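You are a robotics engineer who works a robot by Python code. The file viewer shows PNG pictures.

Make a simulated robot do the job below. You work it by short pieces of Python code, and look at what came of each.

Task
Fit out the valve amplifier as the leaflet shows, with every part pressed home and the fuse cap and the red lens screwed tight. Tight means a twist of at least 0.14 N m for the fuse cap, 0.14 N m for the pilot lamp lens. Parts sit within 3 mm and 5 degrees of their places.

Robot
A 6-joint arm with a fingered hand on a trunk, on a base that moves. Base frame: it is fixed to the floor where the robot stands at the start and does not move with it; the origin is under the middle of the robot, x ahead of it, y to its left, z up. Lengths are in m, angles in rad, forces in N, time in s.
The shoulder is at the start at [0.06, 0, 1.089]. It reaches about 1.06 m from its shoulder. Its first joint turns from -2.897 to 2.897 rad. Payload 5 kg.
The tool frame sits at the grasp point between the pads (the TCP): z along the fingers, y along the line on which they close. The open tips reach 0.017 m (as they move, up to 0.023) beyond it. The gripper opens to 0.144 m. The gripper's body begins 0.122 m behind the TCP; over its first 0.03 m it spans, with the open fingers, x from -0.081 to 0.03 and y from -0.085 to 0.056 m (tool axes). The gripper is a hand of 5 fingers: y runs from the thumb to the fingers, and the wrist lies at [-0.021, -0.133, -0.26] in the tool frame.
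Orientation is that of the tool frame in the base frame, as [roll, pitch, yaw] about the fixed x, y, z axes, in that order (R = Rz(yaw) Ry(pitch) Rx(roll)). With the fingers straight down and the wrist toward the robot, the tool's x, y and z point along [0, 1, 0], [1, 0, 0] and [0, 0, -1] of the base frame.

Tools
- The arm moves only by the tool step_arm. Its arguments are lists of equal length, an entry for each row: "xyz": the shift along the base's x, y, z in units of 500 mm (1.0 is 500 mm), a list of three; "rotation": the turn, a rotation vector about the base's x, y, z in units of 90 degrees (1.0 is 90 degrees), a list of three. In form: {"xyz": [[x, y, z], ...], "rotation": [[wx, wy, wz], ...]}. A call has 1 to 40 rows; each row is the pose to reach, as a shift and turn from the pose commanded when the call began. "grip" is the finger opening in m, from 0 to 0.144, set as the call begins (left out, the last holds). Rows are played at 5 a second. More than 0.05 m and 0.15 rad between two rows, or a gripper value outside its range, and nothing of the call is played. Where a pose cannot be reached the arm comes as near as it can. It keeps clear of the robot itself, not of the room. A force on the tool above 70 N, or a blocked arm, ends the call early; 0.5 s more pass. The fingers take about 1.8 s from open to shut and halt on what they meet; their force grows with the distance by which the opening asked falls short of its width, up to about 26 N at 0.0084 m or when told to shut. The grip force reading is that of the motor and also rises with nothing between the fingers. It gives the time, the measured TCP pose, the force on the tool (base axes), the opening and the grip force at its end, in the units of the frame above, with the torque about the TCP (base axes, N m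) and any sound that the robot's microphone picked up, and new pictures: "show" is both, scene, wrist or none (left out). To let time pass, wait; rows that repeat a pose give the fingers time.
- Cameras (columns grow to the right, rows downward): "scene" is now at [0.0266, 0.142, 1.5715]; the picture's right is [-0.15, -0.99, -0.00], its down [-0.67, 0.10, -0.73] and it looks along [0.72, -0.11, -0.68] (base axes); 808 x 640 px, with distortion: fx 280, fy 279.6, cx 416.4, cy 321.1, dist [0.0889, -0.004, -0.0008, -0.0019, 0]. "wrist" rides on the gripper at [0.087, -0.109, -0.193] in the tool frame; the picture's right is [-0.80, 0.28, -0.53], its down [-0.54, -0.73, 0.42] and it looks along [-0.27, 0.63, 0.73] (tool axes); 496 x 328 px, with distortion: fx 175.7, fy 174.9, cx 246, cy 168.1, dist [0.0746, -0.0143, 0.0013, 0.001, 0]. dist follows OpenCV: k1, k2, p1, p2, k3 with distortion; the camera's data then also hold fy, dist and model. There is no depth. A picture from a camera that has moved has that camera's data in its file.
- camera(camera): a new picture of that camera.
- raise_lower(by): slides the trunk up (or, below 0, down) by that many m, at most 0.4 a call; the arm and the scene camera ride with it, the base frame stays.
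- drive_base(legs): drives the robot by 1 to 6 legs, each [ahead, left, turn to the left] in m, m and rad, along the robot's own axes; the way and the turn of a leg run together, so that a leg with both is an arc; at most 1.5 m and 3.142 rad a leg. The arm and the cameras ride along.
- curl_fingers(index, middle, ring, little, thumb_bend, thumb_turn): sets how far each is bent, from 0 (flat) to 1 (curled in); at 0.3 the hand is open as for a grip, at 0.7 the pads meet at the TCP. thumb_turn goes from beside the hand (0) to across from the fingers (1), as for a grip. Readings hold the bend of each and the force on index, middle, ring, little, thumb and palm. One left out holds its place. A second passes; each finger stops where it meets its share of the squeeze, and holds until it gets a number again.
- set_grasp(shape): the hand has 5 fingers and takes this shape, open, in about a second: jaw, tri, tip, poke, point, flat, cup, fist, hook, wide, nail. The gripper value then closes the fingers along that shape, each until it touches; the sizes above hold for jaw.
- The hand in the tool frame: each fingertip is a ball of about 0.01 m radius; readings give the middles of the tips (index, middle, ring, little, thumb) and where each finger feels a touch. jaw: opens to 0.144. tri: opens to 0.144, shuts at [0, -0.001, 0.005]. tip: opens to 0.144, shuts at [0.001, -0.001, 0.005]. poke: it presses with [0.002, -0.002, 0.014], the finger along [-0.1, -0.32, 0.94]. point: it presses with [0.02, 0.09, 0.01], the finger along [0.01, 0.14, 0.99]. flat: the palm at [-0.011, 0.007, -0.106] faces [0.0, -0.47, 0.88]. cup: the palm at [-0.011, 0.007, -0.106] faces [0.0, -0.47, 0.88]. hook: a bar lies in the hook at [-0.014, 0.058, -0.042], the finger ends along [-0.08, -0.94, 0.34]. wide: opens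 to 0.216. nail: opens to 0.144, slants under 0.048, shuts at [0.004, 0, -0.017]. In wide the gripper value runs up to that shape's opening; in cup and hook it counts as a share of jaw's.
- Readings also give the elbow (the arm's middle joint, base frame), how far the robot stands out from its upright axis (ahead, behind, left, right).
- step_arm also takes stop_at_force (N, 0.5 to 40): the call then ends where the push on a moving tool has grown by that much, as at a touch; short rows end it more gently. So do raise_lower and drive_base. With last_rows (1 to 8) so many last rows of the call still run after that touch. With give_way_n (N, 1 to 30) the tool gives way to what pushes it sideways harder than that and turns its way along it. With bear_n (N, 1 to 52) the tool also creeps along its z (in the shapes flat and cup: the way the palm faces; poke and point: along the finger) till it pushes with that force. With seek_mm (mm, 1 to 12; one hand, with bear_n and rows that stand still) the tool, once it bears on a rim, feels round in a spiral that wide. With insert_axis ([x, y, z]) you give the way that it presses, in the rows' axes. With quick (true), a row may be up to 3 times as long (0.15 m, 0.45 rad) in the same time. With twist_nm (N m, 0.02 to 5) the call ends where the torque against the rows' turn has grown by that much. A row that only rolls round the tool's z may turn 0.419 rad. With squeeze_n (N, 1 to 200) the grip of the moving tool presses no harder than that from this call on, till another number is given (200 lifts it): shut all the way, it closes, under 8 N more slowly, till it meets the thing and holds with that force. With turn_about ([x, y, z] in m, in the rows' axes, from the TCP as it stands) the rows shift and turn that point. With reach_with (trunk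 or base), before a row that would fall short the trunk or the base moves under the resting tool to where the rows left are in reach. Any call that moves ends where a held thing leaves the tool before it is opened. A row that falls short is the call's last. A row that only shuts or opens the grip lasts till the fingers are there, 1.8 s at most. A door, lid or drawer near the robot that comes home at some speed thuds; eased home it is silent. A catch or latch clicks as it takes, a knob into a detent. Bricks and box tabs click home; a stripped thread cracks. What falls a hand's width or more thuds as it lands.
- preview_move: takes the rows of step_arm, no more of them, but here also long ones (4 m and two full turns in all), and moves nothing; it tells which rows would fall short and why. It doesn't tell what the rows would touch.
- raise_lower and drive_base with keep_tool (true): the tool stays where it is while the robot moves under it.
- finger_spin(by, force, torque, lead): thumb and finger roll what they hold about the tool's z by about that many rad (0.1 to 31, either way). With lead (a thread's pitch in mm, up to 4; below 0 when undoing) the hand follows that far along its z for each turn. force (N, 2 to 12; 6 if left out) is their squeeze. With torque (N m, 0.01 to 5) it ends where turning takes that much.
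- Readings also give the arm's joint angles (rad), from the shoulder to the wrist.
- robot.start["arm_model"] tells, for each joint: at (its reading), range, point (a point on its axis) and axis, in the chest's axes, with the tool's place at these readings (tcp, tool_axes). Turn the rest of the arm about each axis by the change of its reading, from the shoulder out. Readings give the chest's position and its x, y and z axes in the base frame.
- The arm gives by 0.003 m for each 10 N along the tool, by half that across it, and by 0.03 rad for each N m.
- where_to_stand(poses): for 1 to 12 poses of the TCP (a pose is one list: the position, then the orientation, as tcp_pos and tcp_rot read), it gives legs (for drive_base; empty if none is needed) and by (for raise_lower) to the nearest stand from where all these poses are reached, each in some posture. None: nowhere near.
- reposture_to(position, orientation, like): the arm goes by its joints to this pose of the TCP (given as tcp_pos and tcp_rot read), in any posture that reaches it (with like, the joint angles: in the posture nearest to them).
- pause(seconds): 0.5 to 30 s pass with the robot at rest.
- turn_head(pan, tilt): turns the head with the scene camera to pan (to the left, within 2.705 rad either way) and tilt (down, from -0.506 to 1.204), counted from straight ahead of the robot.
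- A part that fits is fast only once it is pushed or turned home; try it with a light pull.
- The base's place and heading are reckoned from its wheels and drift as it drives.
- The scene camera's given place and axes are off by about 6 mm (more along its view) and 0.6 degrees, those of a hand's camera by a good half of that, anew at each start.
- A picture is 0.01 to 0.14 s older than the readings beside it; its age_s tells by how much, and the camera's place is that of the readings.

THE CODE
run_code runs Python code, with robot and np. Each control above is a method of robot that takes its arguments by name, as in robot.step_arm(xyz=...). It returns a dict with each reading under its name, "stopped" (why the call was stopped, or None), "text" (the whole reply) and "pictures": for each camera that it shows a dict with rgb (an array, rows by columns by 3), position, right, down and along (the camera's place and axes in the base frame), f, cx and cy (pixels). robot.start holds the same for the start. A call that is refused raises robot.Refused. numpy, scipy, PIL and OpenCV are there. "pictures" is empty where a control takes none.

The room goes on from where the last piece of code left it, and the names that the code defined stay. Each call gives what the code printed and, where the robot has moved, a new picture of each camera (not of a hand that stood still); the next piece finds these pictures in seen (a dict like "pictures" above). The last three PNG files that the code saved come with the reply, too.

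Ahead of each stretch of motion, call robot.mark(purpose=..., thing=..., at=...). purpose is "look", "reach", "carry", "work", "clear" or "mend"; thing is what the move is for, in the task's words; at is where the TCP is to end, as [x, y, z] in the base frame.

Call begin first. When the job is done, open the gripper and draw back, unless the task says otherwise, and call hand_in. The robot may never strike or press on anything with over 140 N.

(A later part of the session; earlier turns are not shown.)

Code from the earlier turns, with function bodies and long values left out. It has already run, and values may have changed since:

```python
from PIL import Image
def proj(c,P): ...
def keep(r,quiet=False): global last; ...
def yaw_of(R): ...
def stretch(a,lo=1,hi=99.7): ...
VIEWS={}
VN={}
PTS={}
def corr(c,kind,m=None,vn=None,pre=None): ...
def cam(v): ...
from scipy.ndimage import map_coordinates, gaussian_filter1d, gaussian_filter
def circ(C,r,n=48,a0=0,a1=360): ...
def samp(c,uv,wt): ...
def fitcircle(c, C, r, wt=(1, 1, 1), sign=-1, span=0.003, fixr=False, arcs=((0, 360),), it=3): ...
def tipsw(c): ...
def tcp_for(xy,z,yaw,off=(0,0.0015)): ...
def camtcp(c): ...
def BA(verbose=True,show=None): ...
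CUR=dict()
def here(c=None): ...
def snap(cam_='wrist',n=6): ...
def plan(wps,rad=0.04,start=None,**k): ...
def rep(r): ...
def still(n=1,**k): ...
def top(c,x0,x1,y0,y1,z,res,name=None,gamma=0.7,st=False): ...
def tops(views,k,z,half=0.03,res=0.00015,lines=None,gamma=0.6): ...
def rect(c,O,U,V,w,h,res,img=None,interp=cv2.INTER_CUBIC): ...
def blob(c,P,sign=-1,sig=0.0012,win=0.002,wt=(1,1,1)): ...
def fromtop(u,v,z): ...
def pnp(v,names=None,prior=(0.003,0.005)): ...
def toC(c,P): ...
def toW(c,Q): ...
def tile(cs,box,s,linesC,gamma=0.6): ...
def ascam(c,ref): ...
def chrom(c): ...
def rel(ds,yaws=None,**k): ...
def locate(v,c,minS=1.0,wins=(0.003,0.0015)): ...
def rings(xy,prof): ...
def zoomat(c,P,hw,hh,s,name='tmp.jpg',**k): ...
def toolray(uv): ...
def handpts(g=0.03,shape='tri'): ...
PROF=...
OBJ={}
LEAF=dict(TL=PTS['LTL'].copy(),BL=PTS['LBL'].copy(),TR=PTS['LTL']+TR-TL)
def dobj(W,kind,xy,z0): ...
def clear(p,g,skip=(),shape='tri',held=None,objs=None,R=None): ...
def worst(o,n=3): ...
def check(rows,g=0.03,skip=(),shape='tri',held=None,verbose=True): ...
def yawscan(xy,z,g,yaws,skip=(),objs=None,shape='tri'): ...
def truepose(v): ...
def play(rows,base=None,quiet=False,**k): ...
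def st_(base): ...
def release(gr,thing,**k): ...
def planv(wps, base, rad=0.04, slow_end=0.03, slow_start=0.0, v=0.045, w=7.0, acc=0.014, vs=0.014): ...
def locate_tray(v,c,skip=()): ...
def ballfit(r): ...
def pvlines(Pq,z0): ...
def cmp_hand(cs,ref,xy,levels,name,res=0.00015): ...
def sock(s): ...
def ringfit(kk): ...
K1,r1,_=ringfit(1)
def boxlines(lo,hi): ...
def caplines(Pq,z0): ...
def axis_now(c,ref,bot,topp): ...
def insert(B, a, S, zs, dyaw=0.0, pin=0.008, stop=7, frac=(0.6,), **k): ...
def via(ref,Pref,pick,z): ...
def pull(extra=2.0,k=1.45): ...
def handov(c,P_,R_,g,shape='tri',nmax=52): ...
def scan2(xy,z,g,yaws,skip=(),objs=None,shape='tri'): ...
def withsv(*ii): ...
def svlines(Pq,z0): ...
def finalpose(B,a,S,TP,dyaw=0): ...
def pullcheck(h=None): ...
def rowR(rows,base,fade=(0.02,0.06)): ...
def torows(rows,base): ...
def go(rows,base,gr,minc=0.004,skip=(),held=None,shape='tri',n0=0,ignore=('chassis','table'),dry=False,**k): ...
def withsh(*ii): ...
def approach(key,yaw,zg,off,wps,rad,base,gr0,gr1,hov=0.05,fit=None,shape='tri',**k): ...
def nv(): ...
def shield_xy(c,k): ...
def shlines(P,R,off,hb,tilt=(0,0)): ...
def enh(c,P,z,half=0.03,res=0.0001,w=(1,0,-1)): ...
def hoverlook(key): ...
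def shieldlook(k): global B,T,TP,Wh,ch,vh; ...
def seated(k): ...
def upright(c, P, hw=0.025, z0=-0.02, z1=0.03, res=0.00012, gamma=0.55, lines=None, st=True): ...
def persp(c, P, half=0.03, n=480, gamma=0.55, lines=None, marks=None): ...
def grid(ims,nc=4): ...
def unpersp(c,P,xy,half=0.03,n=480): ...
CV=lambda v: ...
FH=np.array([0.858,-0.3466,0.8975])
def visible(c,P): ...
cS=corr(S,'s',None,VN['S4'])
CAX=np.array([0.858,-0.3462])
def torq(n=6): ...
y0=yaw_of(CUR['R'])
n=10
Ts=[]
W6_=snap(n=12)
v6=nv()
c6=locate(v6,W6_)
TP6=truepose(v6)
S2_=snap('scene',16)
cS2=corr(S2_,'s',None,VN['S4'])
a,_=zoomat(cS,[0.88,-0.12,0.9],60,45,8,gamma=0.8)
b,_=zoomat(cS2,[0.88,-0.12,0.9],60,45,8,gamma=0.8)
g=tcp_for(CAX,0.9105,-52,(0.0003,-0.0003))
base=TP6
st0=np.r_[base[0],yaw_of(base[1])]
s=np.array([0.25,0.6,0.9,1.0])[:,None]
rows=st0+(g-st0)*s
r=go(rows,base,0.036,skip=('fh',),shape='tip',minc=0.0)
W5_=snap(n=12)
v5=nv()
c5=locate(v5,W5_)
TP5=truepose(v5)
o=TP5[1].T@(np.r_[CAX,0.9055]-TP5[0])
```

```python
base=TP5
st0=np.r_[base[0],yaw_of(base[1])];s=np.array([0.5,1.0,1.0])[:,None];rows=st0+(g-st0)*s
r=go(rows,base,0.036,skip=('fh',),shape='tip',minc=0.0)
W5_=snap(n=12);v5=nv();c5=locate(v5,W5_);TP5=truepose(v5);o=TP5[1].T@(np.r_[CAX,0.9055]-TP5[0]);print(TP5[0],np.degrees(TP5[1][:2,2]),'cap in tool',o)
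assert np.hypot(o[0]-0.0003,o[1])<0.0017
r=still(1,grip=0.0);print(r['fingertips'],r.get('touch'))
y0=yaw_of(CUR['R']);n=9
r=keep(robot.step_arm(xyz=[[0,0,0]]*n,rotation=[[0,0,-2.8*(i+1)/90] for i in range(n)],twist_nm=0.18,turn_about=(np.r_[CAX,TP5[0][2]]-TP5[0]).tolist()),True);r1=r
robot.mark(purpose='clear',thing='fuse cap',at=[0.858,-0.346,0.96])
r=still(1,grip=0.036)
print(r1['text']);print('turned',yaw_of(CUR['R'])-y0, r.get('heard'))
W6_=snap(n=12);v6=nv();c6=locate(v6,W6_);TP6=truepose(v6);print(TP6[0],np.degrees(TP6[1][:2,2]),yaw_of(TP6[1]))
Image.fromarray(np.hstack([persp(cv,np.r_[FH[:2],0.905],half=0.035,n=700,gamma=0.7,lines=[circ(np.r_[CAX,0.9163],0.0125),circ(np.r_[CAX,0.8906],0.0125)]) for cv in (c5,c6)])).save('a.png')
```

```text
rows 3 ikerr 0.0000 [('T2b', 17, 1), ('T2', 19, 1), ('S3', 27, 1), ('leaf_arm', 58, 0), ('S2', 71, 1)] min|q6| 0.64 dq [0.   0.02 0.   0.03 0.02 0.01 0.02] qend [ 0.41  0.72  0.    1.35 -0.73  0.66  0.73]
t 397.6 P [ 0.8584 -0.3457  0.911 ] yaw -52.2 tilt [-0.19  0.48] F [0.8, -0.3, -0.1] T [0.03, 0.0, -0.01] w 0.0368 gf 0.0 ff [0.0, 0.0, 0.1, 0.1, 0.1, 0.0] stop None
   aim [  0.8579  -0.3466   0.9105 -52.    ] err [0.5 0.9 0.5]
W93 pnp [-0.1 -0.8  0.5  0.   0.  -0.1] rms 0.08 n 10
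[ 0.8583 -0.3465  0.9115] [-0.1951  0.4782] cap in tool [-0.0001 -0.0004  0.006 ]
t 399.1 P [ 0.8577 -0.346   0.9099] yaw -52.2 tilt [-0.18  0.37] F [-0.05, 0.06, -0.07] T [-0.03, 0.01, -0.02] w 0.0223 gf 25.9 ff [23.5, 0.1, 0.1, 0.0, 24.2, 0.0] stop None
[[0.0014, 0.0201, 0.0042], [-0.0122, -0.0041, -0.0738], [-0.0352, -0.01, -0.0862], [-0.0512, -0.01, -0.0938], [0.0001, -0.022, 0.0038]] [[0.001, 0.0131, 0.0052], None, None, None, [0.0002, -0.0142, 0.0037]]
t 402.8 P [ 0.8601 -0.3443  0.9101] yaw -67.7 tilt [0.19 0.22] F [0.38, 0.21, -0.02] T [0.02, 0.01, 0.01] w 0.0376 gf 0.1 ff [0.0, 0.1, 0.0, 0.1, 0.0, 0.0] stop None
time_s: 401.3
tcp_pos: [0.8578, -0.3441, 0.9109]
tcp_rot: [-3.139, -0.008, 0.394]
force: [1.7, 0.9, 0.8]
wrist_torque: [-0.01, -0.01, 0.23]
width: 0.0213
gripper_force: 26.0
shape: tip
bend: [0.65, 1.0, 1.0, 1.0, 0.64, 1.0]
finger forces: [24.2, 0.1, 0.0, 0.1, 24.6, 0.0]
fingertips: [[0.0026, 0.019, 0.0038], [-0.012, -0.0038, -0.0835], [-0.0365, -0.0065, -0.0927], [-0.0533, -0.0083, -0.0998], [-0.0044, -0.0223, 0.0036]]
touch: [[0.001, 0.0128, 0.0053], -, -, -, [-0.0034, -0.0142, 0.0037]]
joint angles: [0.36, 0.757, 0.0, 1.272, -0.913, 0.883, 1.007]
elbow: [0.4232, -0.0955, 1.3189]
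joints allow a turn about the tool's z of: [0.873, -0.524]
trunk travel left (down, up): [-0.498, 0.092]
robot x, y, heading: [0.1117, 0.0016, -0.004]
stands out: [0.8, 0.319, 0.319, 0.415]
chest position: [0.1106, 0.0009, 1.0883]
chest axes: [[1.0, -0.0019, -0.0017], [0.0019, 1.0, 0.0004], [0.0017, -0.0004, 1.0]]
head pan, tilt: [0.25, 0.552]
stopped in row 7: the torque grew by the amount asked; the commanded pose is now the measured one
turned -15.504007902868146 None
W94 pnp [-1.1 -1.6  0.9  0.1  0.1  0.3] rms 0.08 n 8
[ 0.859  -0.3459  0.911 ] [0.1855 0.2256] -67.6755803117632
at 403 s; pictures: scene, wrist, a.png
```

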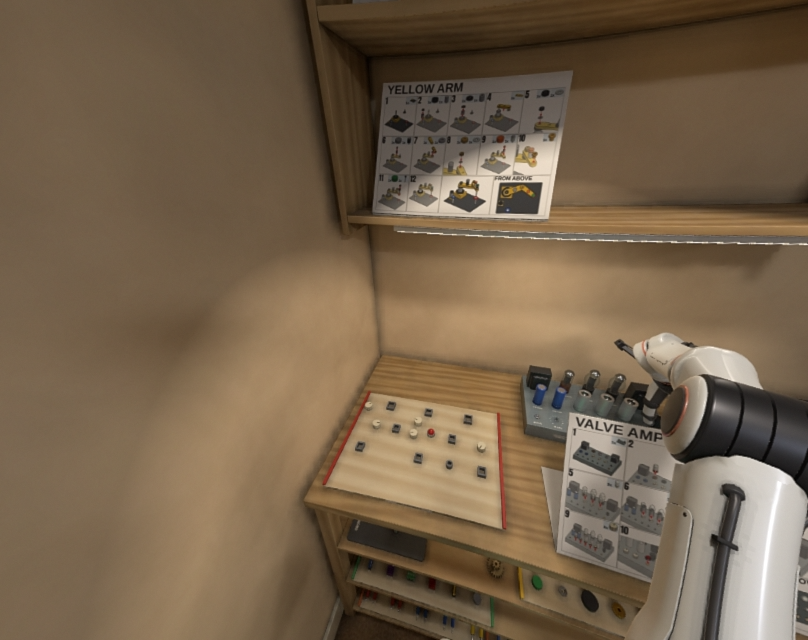

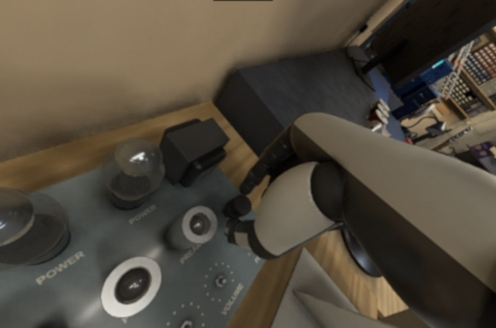

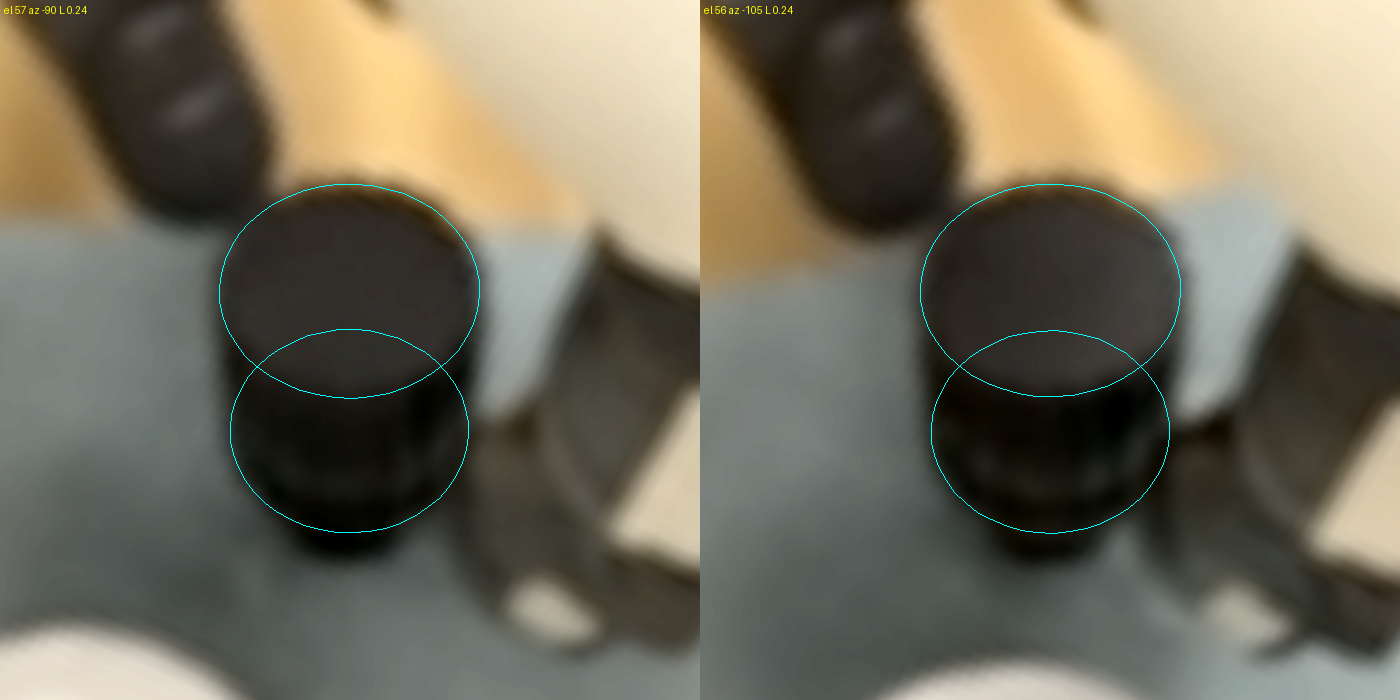

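```python
PROF['fh']=[(0,0.0087),(0.0135,0.0087),(0.014,0.0128),(0.040,0.0128)];OBJ['fh']=('fh',CAX.copy(),0.8766)
def inimg(c,P,m=4):
    q=toC(c,P)[0]
    if q[2]<0.05 or np.hypot(q[0],q[1])/q[2]>1.65: return False
    u,v=proj(c,P)[0];H,W=c['rgb'].shape[:2];return m<u<W-m and m<v<H-m
def pointer(c,C,r0=0.003,r1=0.0105):
    a=np.radians(np.arange(0,360,1.0));t=np.linspace(r0,r1,16)
    P=C+np.c_[np.cos(a),np.sin(a),0*a][:,None,:]*t[None,:,None]
    v=samp(c,proj(c,P.reshape(-1,3)),(1,1,1)).reshape(360,-1).mean(1)
    d=gaussian_filter1d(v,14,mode='wrap')-gaussian_filter1d(v,3,mode='wrap');j=d.argmax()
    y0,y1,y2=d[j-1],d[j],d[(j+1)%360];ang=j+0.5*(y0-y2)/(y0-2*y1+y2)
    return (ang+180)%360-180,d[j]/v.mean()
KV={}
for k in ('k1','k2','k3','k4','k5'):
    L=[]
    for v in VIEWS:
        if v[0]!='W' or VIEWS[v]['pre']: continue
        c=cam(v);ring=circ(PTS[k],0.013,8)
        if not all(inimg(c,q) and visible(c,q) for q in ring): continue
        px=np.sqrt(abs(np.linalg.det(proj(c,PTS[k]+np.array([[0.001,0,0],[0,0.001,0]]))-proj(c,PTS[k]))))
        if px<0.55: continue
        C,rr,e=fitcircle(c,PTS[k],0.012,(1,1,1),span=0.0025)
        if abs(rr-0.012)>0.0007 or e>0.0003: continue
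        ang,s=pointer(c,C);L.append((px,v,C,ang,s,rr))
    L.sort(key=lambda t:-t[0]);KV[k]=L
    print(k,[(v,round(px,2),round(ang,1),round(s,2)) for px,v,C,ang,s,rr in L[:14]])
ims=[]
for k in KV:
    for px,v,C,ang,s,rr in (KV[k]+KV[k][:1]*5)[:6]:
        ims.append(tops([cam(v)],C,C[2],half=0.016,res=0.0001,lines=[[C+0.0125*np.array([np.cos(np.radians(ang)),np.sin(np.radians(ang)),0]),C+0.0155*np.array([np.cos(np.radians(ang)),np.sin(np.radians(ang)),0])]],gamma=1.0))
Image.fromarray(grid(ims,6)).save('a.png')
```

```text
k1 [('W71', np.float64(0.82), np.float64(-37.1), np.float64(0.11)), ('W19', np.float64(0.72), np.float64(-37.7), np.float64(0.14)), ('W18', np.float64(0.72), np.float64(-39.0), np.float64(0.14)), ('W4', np.float64(0.71), np.float64(-36.8), np.float64(0.09)), ('W3', np.float64(0.59), np.float64(-39.6), np.float64(0.07))]
k2 [('W43', np.float64(1.64), np.float64(-80.5), np.float64(0.29)), ('W44p', np.float64(1.62), np.float64(-80.2), np.float64(0.28)), ('W44', np.float64(1.62), np.float64(-79.8), np.float64(0.28)), ('W55', np.float64(1.38), np.float64(-79.6), np.float64(0.26)), ('W54', np.float64(1.38), np.float64(-79.9), np.float64(0.25)), ('W53', np.float64(1.13), np.float64(-79.5), np.float64(0.2)), ('W73', np.float64(1.04), np.float64(-78.6), np.float64(0.15)), ('W72', np.float64(1.04), np.float64(-79.9), np.float64(0.14)), ('W4', np.float64(0.96), np.float64(-79.6), np.float64(0.22)), ('W19', np.float64(0.94), np.float64(-80.1), np.float64(0.24)), ('W18', np.float64(0.92), np.float64(-79.9), np.float64(0.23)), ('W71', np.float64(0.9), np.float64(-77.6), np.float64(0.12)), ('W3', np.float64(0.76), np.float64(-78.9), np.float64(0.15))]
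k3 [('W12', np.float64(0.92), np.float64(77.9), np.float64(0.22)), ('W11', np.float64(0.91), np.float64(77.4), np.float64(0.22)), ('W31', np.float64(0.83), np.float64(76.0), np.float64(0.17)), ('W30', np.float64(0.83), np.float64(77.1), np.float64(0.17)), ('W4', np.float64(0.77), np.float64(76.8), np.float64(0.17)), ('W43', np.float64(0.77), np.float64(75.6), np.float64(0.13)), ('W44', np.float64(0.76), np.float64(76.4), np.float64(0.14)), ('W44p', np.float64(0.76), np.float64(76.2), np.float64(0.15)), ('W55', np.float64(0.71), np.float64(75.7), np.float64(0.12)), ('W54', np.float64(0.71), np.float64(75.4), np.float64(0.13)), ('W19', np.float64(0.71), np.float64(76.5), np.float64(0.13)), ('W18', np.float64(0.7), np.float64(76.6), np.float64(0.12)), ('W83', np.float64(0.69), np.float64(75.0), np.float64(0.1)), ('W84', np.float64(0.69), np.float64(74.6), np.float64(0.1))]
k4 [('W12', np.float64(1.2), np.float64(110.6), np.float64(0.25)), ('W11', np.float64(1.19), np.float64(109.6), np.float64(0.25)), ('W31', np.float64(1.01), np.float64(110.4), np.float64(0.19)), ('W30', np.float64(1.0), np.float64(110.4), np.float64(0.17)), ('W4', np.float64(0.99), np.float64(110.6), np.float64(0.23)), ('W83', np.float64(0.79), np.float64(108.4), np.float64(0.14)), ('W84', np.float64(0.78), np.float64(109.0), np.float64(0.16)), ('W3', np.float64(0.78), np.float64(110.4), np.float64(0.17)), ('W43', np.float64(0.76), np.float64(111.6), np.float64(0.15)), ('W44', np.float64(0.76), np.float64(111.5), np.float64(0.14)), ('W44p', np.float64(0.76), np.float64(111.8), np.float64(0.15)), ('W73', np.float64(0.72), np.float64(107.1), np.float64(0.11)), ('W72', np.float64(0.72), np.float64(108.4), np.float64(0.11)), ('W82', np.float64(0.7), np.float64(109.2), np.float64(0.13))]
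k5 [('W12', np.float64(0.92), np.float64(154.3), np.float64(0.19)), ('W11', np.float64(0.91), np.float64(155.3), np.float64(0.18)), ('W28', np.float64(0.77), np.float64(150.6), np.float64(0.12)), ('W29', np.float64(0.77), np.float64(150.2), np.float64(0.12)), ('W27', np.float64(0.73), np.float64(149.1), np.float64(0.12)), ('W26', np.float64(0.7), np.float64(148.2), np.float64(0.11)), ('W49', np.float64(0.69), np.float64(157.5), np.float64(0.13)), ('W48', np.float64(0.69), np.float64(156.0), np.float64(0.13)), ('W40', np.float64(0.64), np.float64(147.7), np.float64(0.06)), ('W39', np.float64(0.63), np.float64(146.0), np.float64(0.07)), ('W42', np.float64(0.63), np.float64(146.6), np.float64(0.07)), ('W41', np.float64(0.62), np.float64(146.3), np.float64(0.07))]
at 403 s; pictures: a.png
```

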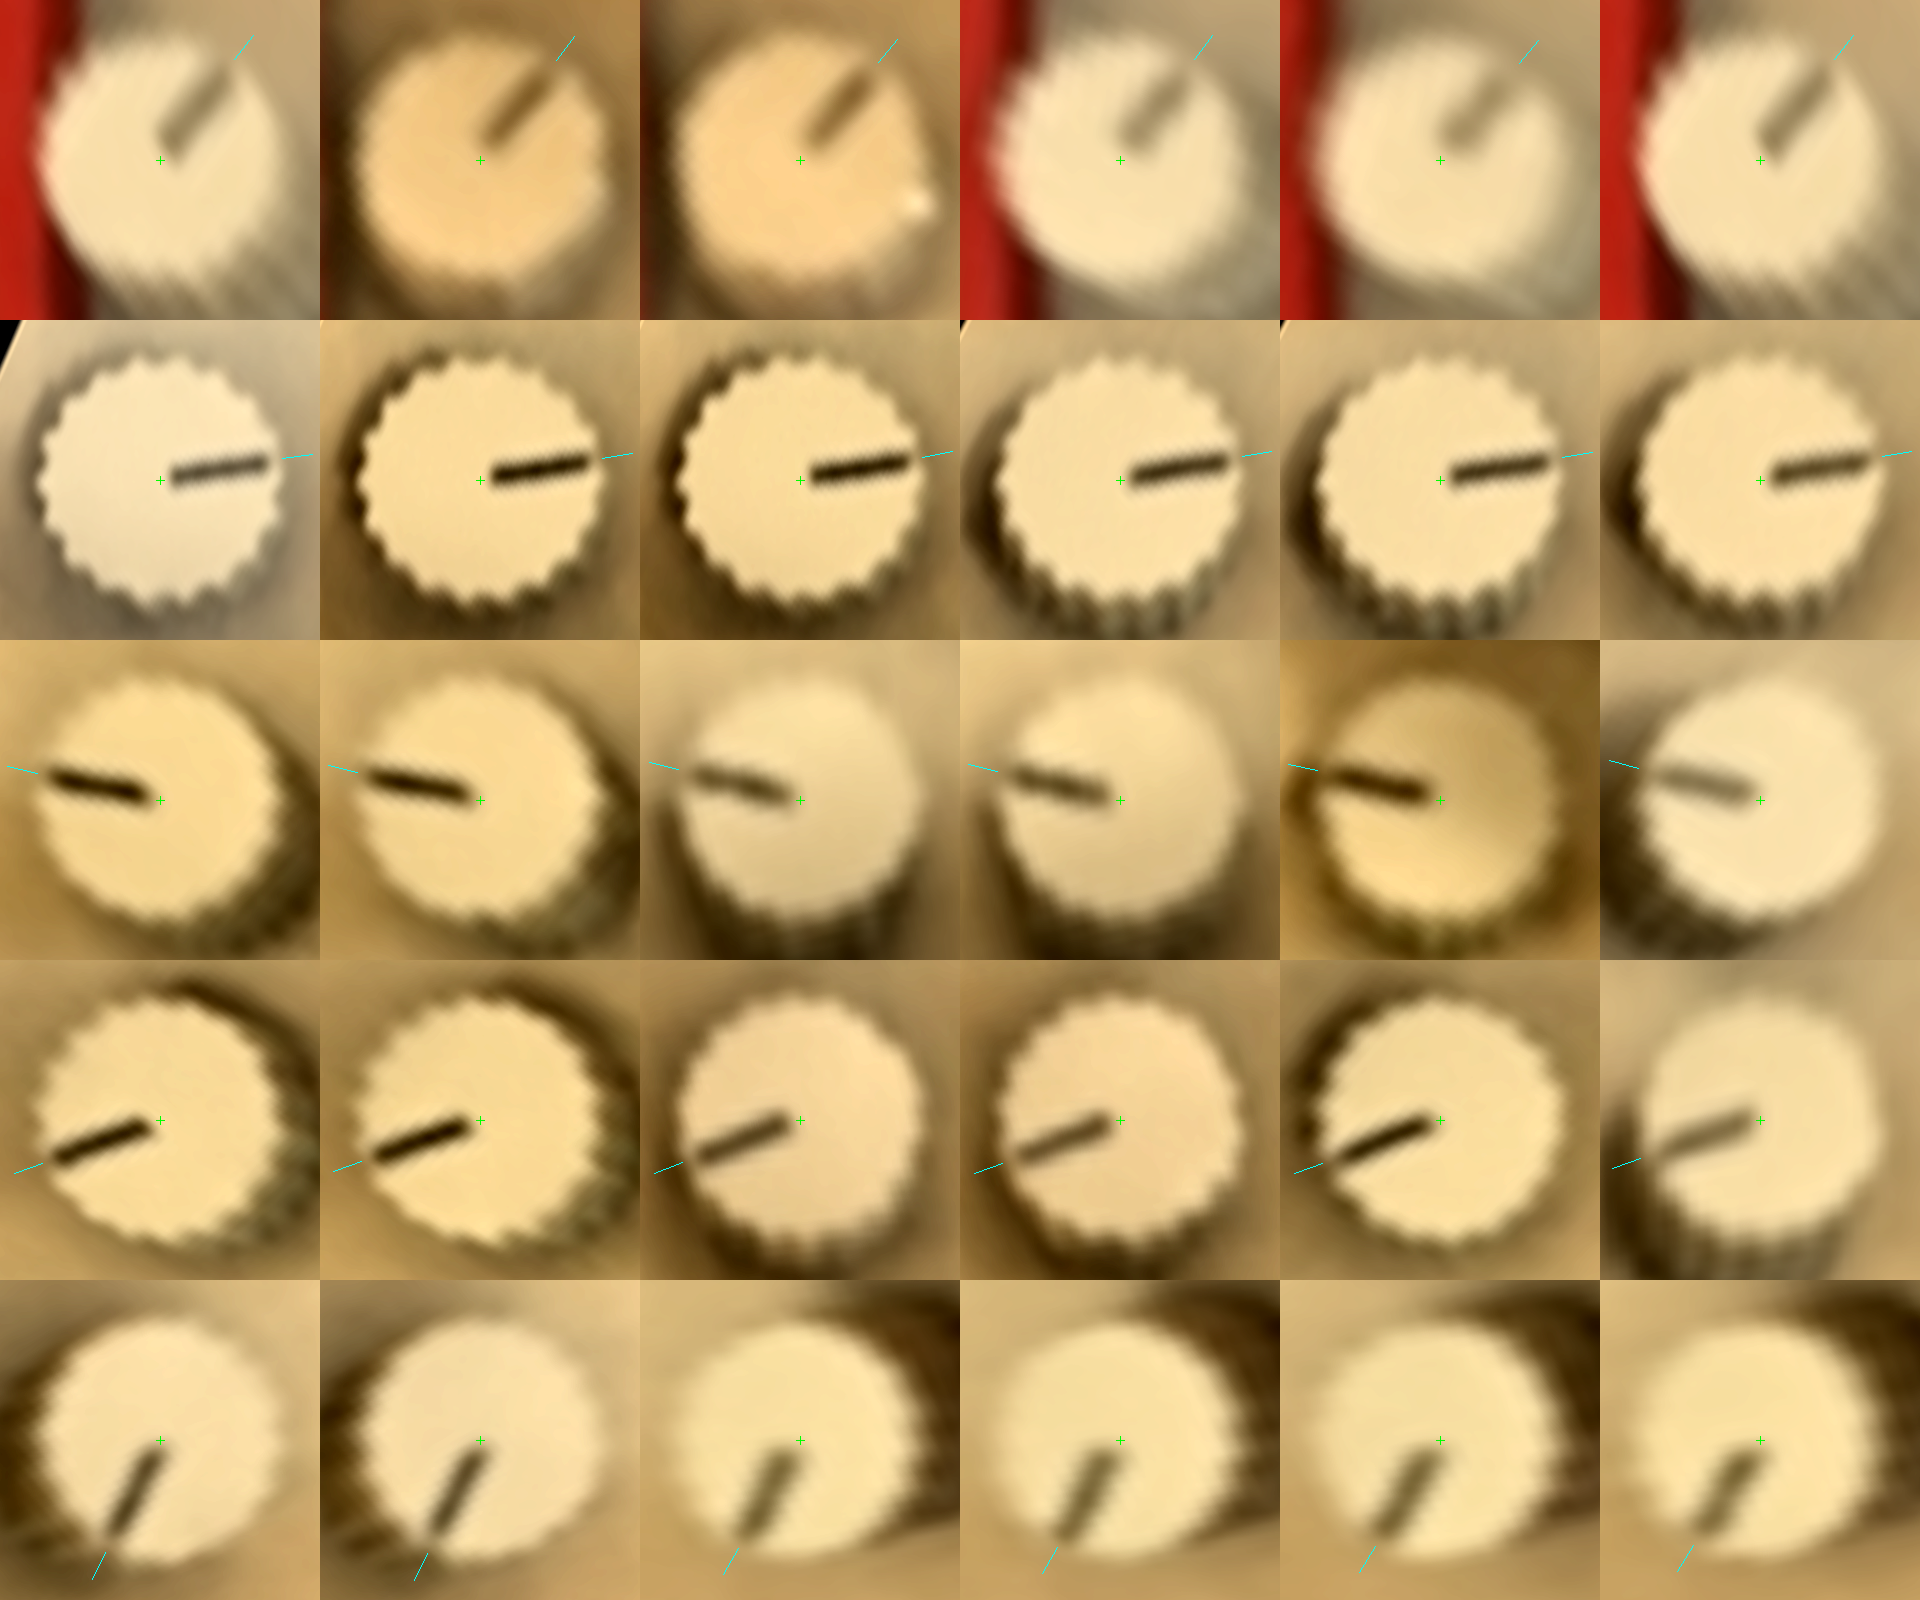

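```python
KS={}
for i in range(1,6):
    try: Ck,rk,nk=ringfit(i);print(i,Ck,rk,nk)
    except Exception as e: print(e)
KS={1:np.array([0.8106,-0.0888]),2:np.array([0.8100,-0.1369]),3:np.array([0.8095,-0.1849]),4:np.array([0.8089,-0.233]),5:np.array([0.8083,-0.2811])}
ims=[]
for i in (1,2,3,4):
    P=np.r_[KS[i],0.884];L=[]
    for v in VIEWS:
        if v[0]!='W' or VIEWS[v]['pre']: continue
        c=cam(v)
        if not(inimg(c,P,10) and all(visible(c,q) for q in circ(P,0.012,8))): continue
        d=P-c['position'];d/=np.linalg.norm(d);u=np.cross(d,[0,0,1.]);u/=np.linalg.norm(u);w=np.cross(d,u)
        px=np.sqrt(abs(np.linalg.det(proj(c,P+np.array([u,w])*0.001)-proj(c,P))));L.append((round(float(px),2),v,round(np.degrees(np.arcsin(-d[2]))),round(np.degrees(np.arctan2(d[1],d[0])))))
    L.sort(reverse=True);print(i,L[:16]);used=[]
    for px,v,el,az in L:
        dv=np.array([np.cos(np.radians(el))*np.cos(np.radians(az)),np.cos(np.radians(el))*np.sin(np.radians(az))])
        if all(np.linalg.norm(dv-u_)>0.2 for u_ in used) and len(used)<5: used.append(dv);ims.append(persp(cam(v),P,half=0.016,n=384,gamma=0.8,marks=[np.r_[KS[i],0.8766]]))
    while len(ims)%5: ims.append(np.zeros_like(ims[0]))
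Image.fromarray(grid(ims,5)).save('a.png')
U=LEAF['TR']-LEAF['TL'];V=LEAF['BL']-LEAF['TL']
for v in VIEWS:
    c=cam(v)
    for nm,(a,b) in (('step9',(0.13,0.83)),('above',(0.87,0.86))):
        P=LEAF['TL']+U*a+V*b
        if inimg(c,P) and (c['position']-P)@np.cross(U,V)*np.sign(np.cross(U,V)[2])>0:
            px=np.sqrt(abs(np.linalg.det(proj(c,P+np.array([U/np.linalg.norm(U),V/np.linalg.norm(V)])*0.001)-proj(c,P))))
            if px>0.4: print(v,nm,round(px,2))
```

```text
1 [ 0.8106 -0.0888  0.8766] 0.01753426045432972 11
2 [ 0.81   -0.1369  0.8766] 0.017543924927140946 11
3 [ 0.8095 -0.1849  0.8766] 0.017557263502584176 11
4 [ 0.8089 -0.233   0.8766] 0.01755660594734725 9
5 [ 0.8071 -0.2817  0.8766] 0.0188146911188064 4
1 [(1.48, 'W16', 78, 112), (1.44, 'W17', 79, 111), (1.42, 'W15', 79, 111), (1.41, 'W65', 86, 155), (1.41, 'W64', 86, 152), (1.41, 'W63', 86, 151), (1.39, 'W14', 79, 111), (1.34, 'W9', 87, 167), (1.32, 'W13', 80, 110), (1.32, 'W10', 87, 166), (1.29, 'W8', 86, 169), (1.25, 'W7', 87, 154), (1.19, 'W6', 87, 140), (1.04, 'W62', 87, 150), (0.95, 'W5', 81, -115), (0.93, 'W29', 75, 3)]
2 [(1.53, 'W22', 75, 105), (1.5, 'W23', 75, 105), (1.47, 'W21', 75, 106), (1.4, 'W20', 76, 107), (1.37, 'W16', 86, 178), (1.33, 'W17', 86, -180), (1.32, 'W15', 86, 176), (1.29, 'W14', 86, 177), (1.24, 'W13', 86, -175), (1.2, 'W6', 81, -104), (1.13, 'W29', 72, -34), (1.13, 'W28', 72, -35), (1.11, 'W65', 80, -109), (1.11, 'W64', 80, -109), (1.11, 'W63', 80, -109), (1.06, 'W27', 73, -35)]
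3 [(1.41, 'W22', 84, 134), (1.38, 'W23', 84, 133), (1.35, 'W21', 84, 134), (1.3, 'W20', 84, 139), (1.03, 'W51', 59, -168), (1.02, 'W52', 59, -168), (0.99, 'W57', 64, -164), (0.96, 'W50', 63, -167), (0.92, 'W65', 70, -100), (0.92, 'W64', 70, -99), (0.92, 'W63', 70, -99), (0.92, 'W42', 71, 31), (0.92, 'W41', 71, 31), (0.91, 'W69', 73, -39), (0.9, 'W70', 73, -38), (0.9, 'W40', 72, 26)]
4 [(1.35, 'W92', 78, -152), (1.35, 'W90', 78, -153), (1.34, 'W93', 77, -158), (1.33, 'W22', 82, -125), (1.3, 'W23', 83, -125), (1.28, 'W21', 83, -126), (1.23, 'W20', 82, -125), (1.16, 'W85', 75, -165), (1.15, 'W74', 75, -164), (1.11, 'W42', 73, -7), (1.11, 'W41', 73, -6), (1.06, 'W40', 73, -12), (0.98, 'W39', 77, -24), (0.95, 'W70', 65, -58), (0.95, 'W69', 65, -58), (0.82, 'W59', 59, -145)]
S1 step9 0.44
S1 above 0.56
S2 step9 0.52
S2 above 0.69
W0 step9 0.48
S3 step9 0.52
S3 above 0.69
S4 step9 0.52
S4 above 0.69
S5 step9 0.52
S5 above 0.69
at 403 s; pictures: a.png
```

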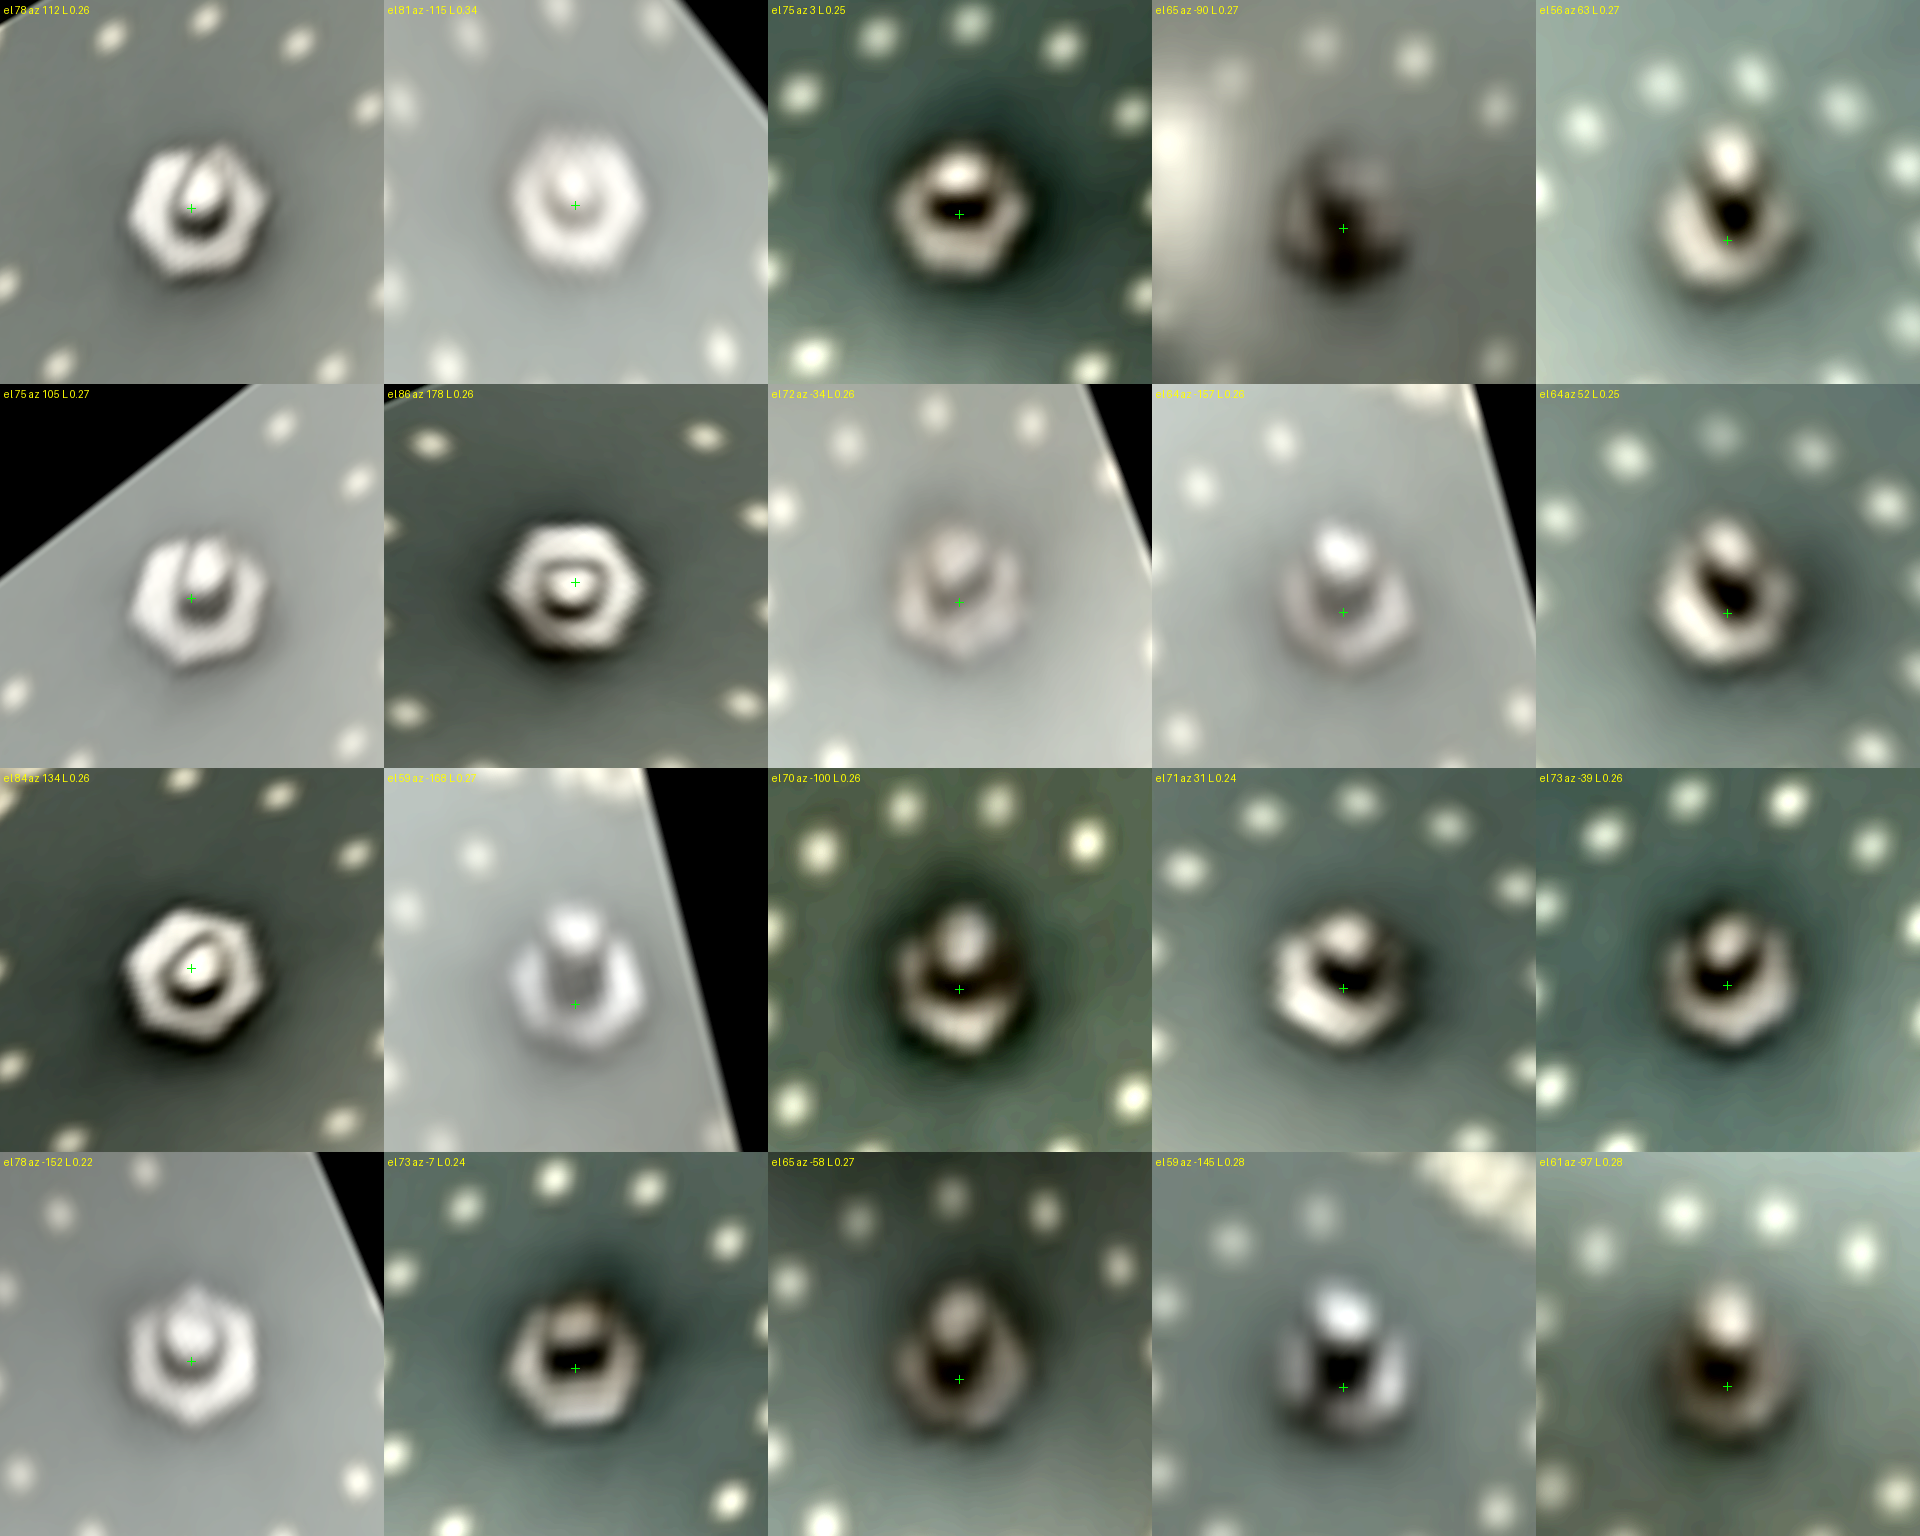

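```python
Un,Vn=U/np.linalg.norm(U),V/np.linalg.norm(V)
def leafcrop(v,a0,a1,b0,b1,res=0.0001):
    c=cam(v);im=rect(c,LEAF['TL']+U*a0+V*b0,Un,Vn,np.linalg.norm(U)*(a1-a0),np.linalg.norm(V)*(b1-b0),res,img=c['f32'] if 'f32' in c else None)
    return stretch(np.clip(im,0,255).astype(np.uint8),0.3,99.8)
a=np.mean([leafcrop(v,0.74,1.0,0.68,0.98).astype(float) for v in ('S3','S4','S5')],0).astype(np.uint8)
b=np.mean([leafcrop(v,0.0,0.26,0.68,0.98).astype(float) for v in ('S3','S4','S5')],0).astype(np.uint8)
Image.fromarray(np.hstack([b[:a.shape[0]],a[:b.shape[0]]])).save('a.png')
ims=[]
for P in (np.r_[KS[5],0.884],np.array([0.805,-0.345,0.882])):
    L=[]
    for v in VIEWS:
        if v[0]!='W' or VIEWS[v]['pre']: continue
        c=cam(v)
        if not(inimg(c,P,8) and all(visible(c,q) for q in circ(P,0.004,8))): continue
        d=P-c['position'];d/=np.linalg.norm(d);u=np.cross(d,[0,0,1.]);u/=np.linalg.norm(u);w=np.cross(d,u)
        px=np.sqrt(abs(np.linalg.det(proj(c,P+np.array([u,w])*0.001)-proj(c,P))));L.append((round(float(px),2),v,round(np.degrees(np.arcsin(-d[2]))),round(np.degrees(np.arctan2(d[1],d[0])))))
    L.sort(reverse=True);print(L[:24])
for v in ('W92','W89','W70','W62','W85'): ims.append(persp(cam(v),np.r_[KS[5],0.884],half=0.016,n=384,gamma=0.8,marks=[np.r_[KS[5],0.8766]]))
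for v in ('W74','W81','W80','W62','W63'): ims.append(persp(cam(v),[0.805,-0.345,0.882],half=0.016,n=384,gamma=0.8,marks=[[0.805,-0.345,0.8766]]))
Image.fromarray(grid(ims,5)).save('b.png')
ims=[persp(cam(v),[0.697,0.2748,0.843],half=0.018,n=384,gamma=0.8,marks=[[0.697,0.2748,0.834]]) for v in ('W4','W11','W30','W48','W54','W72','W83','W66','W43','W2')]
Image.fromarray(grid(ims,5)).save('c.png')
```

```text
[(1.04, 'W77', 67, -131), (1.03, 'W76', 67, -131), (1.02, 'W93', 69, -126), (1.02, 'W92', 69, -120), (1.02, 'W90', 70, -122), (1.02, 'W78', 67, -131), (1.01, 'W79', 68, -131), (1.01, 'W75', 67, -131), (1.0, 'W88', 66, -132), (0.99, 'W91', 64, -142), (0.99, 'W87', 67, -132), (0.98, 'W94', 64, -143), (0.98, 'W86', 67, -133), (0.98, 'W81', 69, -130), (0.94, 'W80', 69, -130), (0.91, 'W89', 58, -161), (0.9, 'W85', 70, -135), (0.89, 'W74', 70, -134), (0.8, 'W68', 63, -69), (0.6, 'W35', 39, -90), (0.6, 'W34', 38, -90), (0.59, 'W62', 60, -95), (0.59, 'W33', 40, -88), (0.58, 'W32', 41, -90)]
[(0.56, 'W35', 34, -91), (0.56, 'W34', 34, -91), (0.55, 'W33', 35, -89), (0.55, 'W32', 36, -90), (0.39, 'W49', 18, -77), (0.39, 'W48', 18, -77), (0.31, 'W55', 14, -75), (0.31, 'W54', 14, -75), (0.31, 'W44p', 14, -78), (0.31, 'W44', 14, -78), (0.31, 'W43', 14, -78), (0.28, 'W53', 17, -76)]
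at 403 s; pictures: b.png, c.png
```

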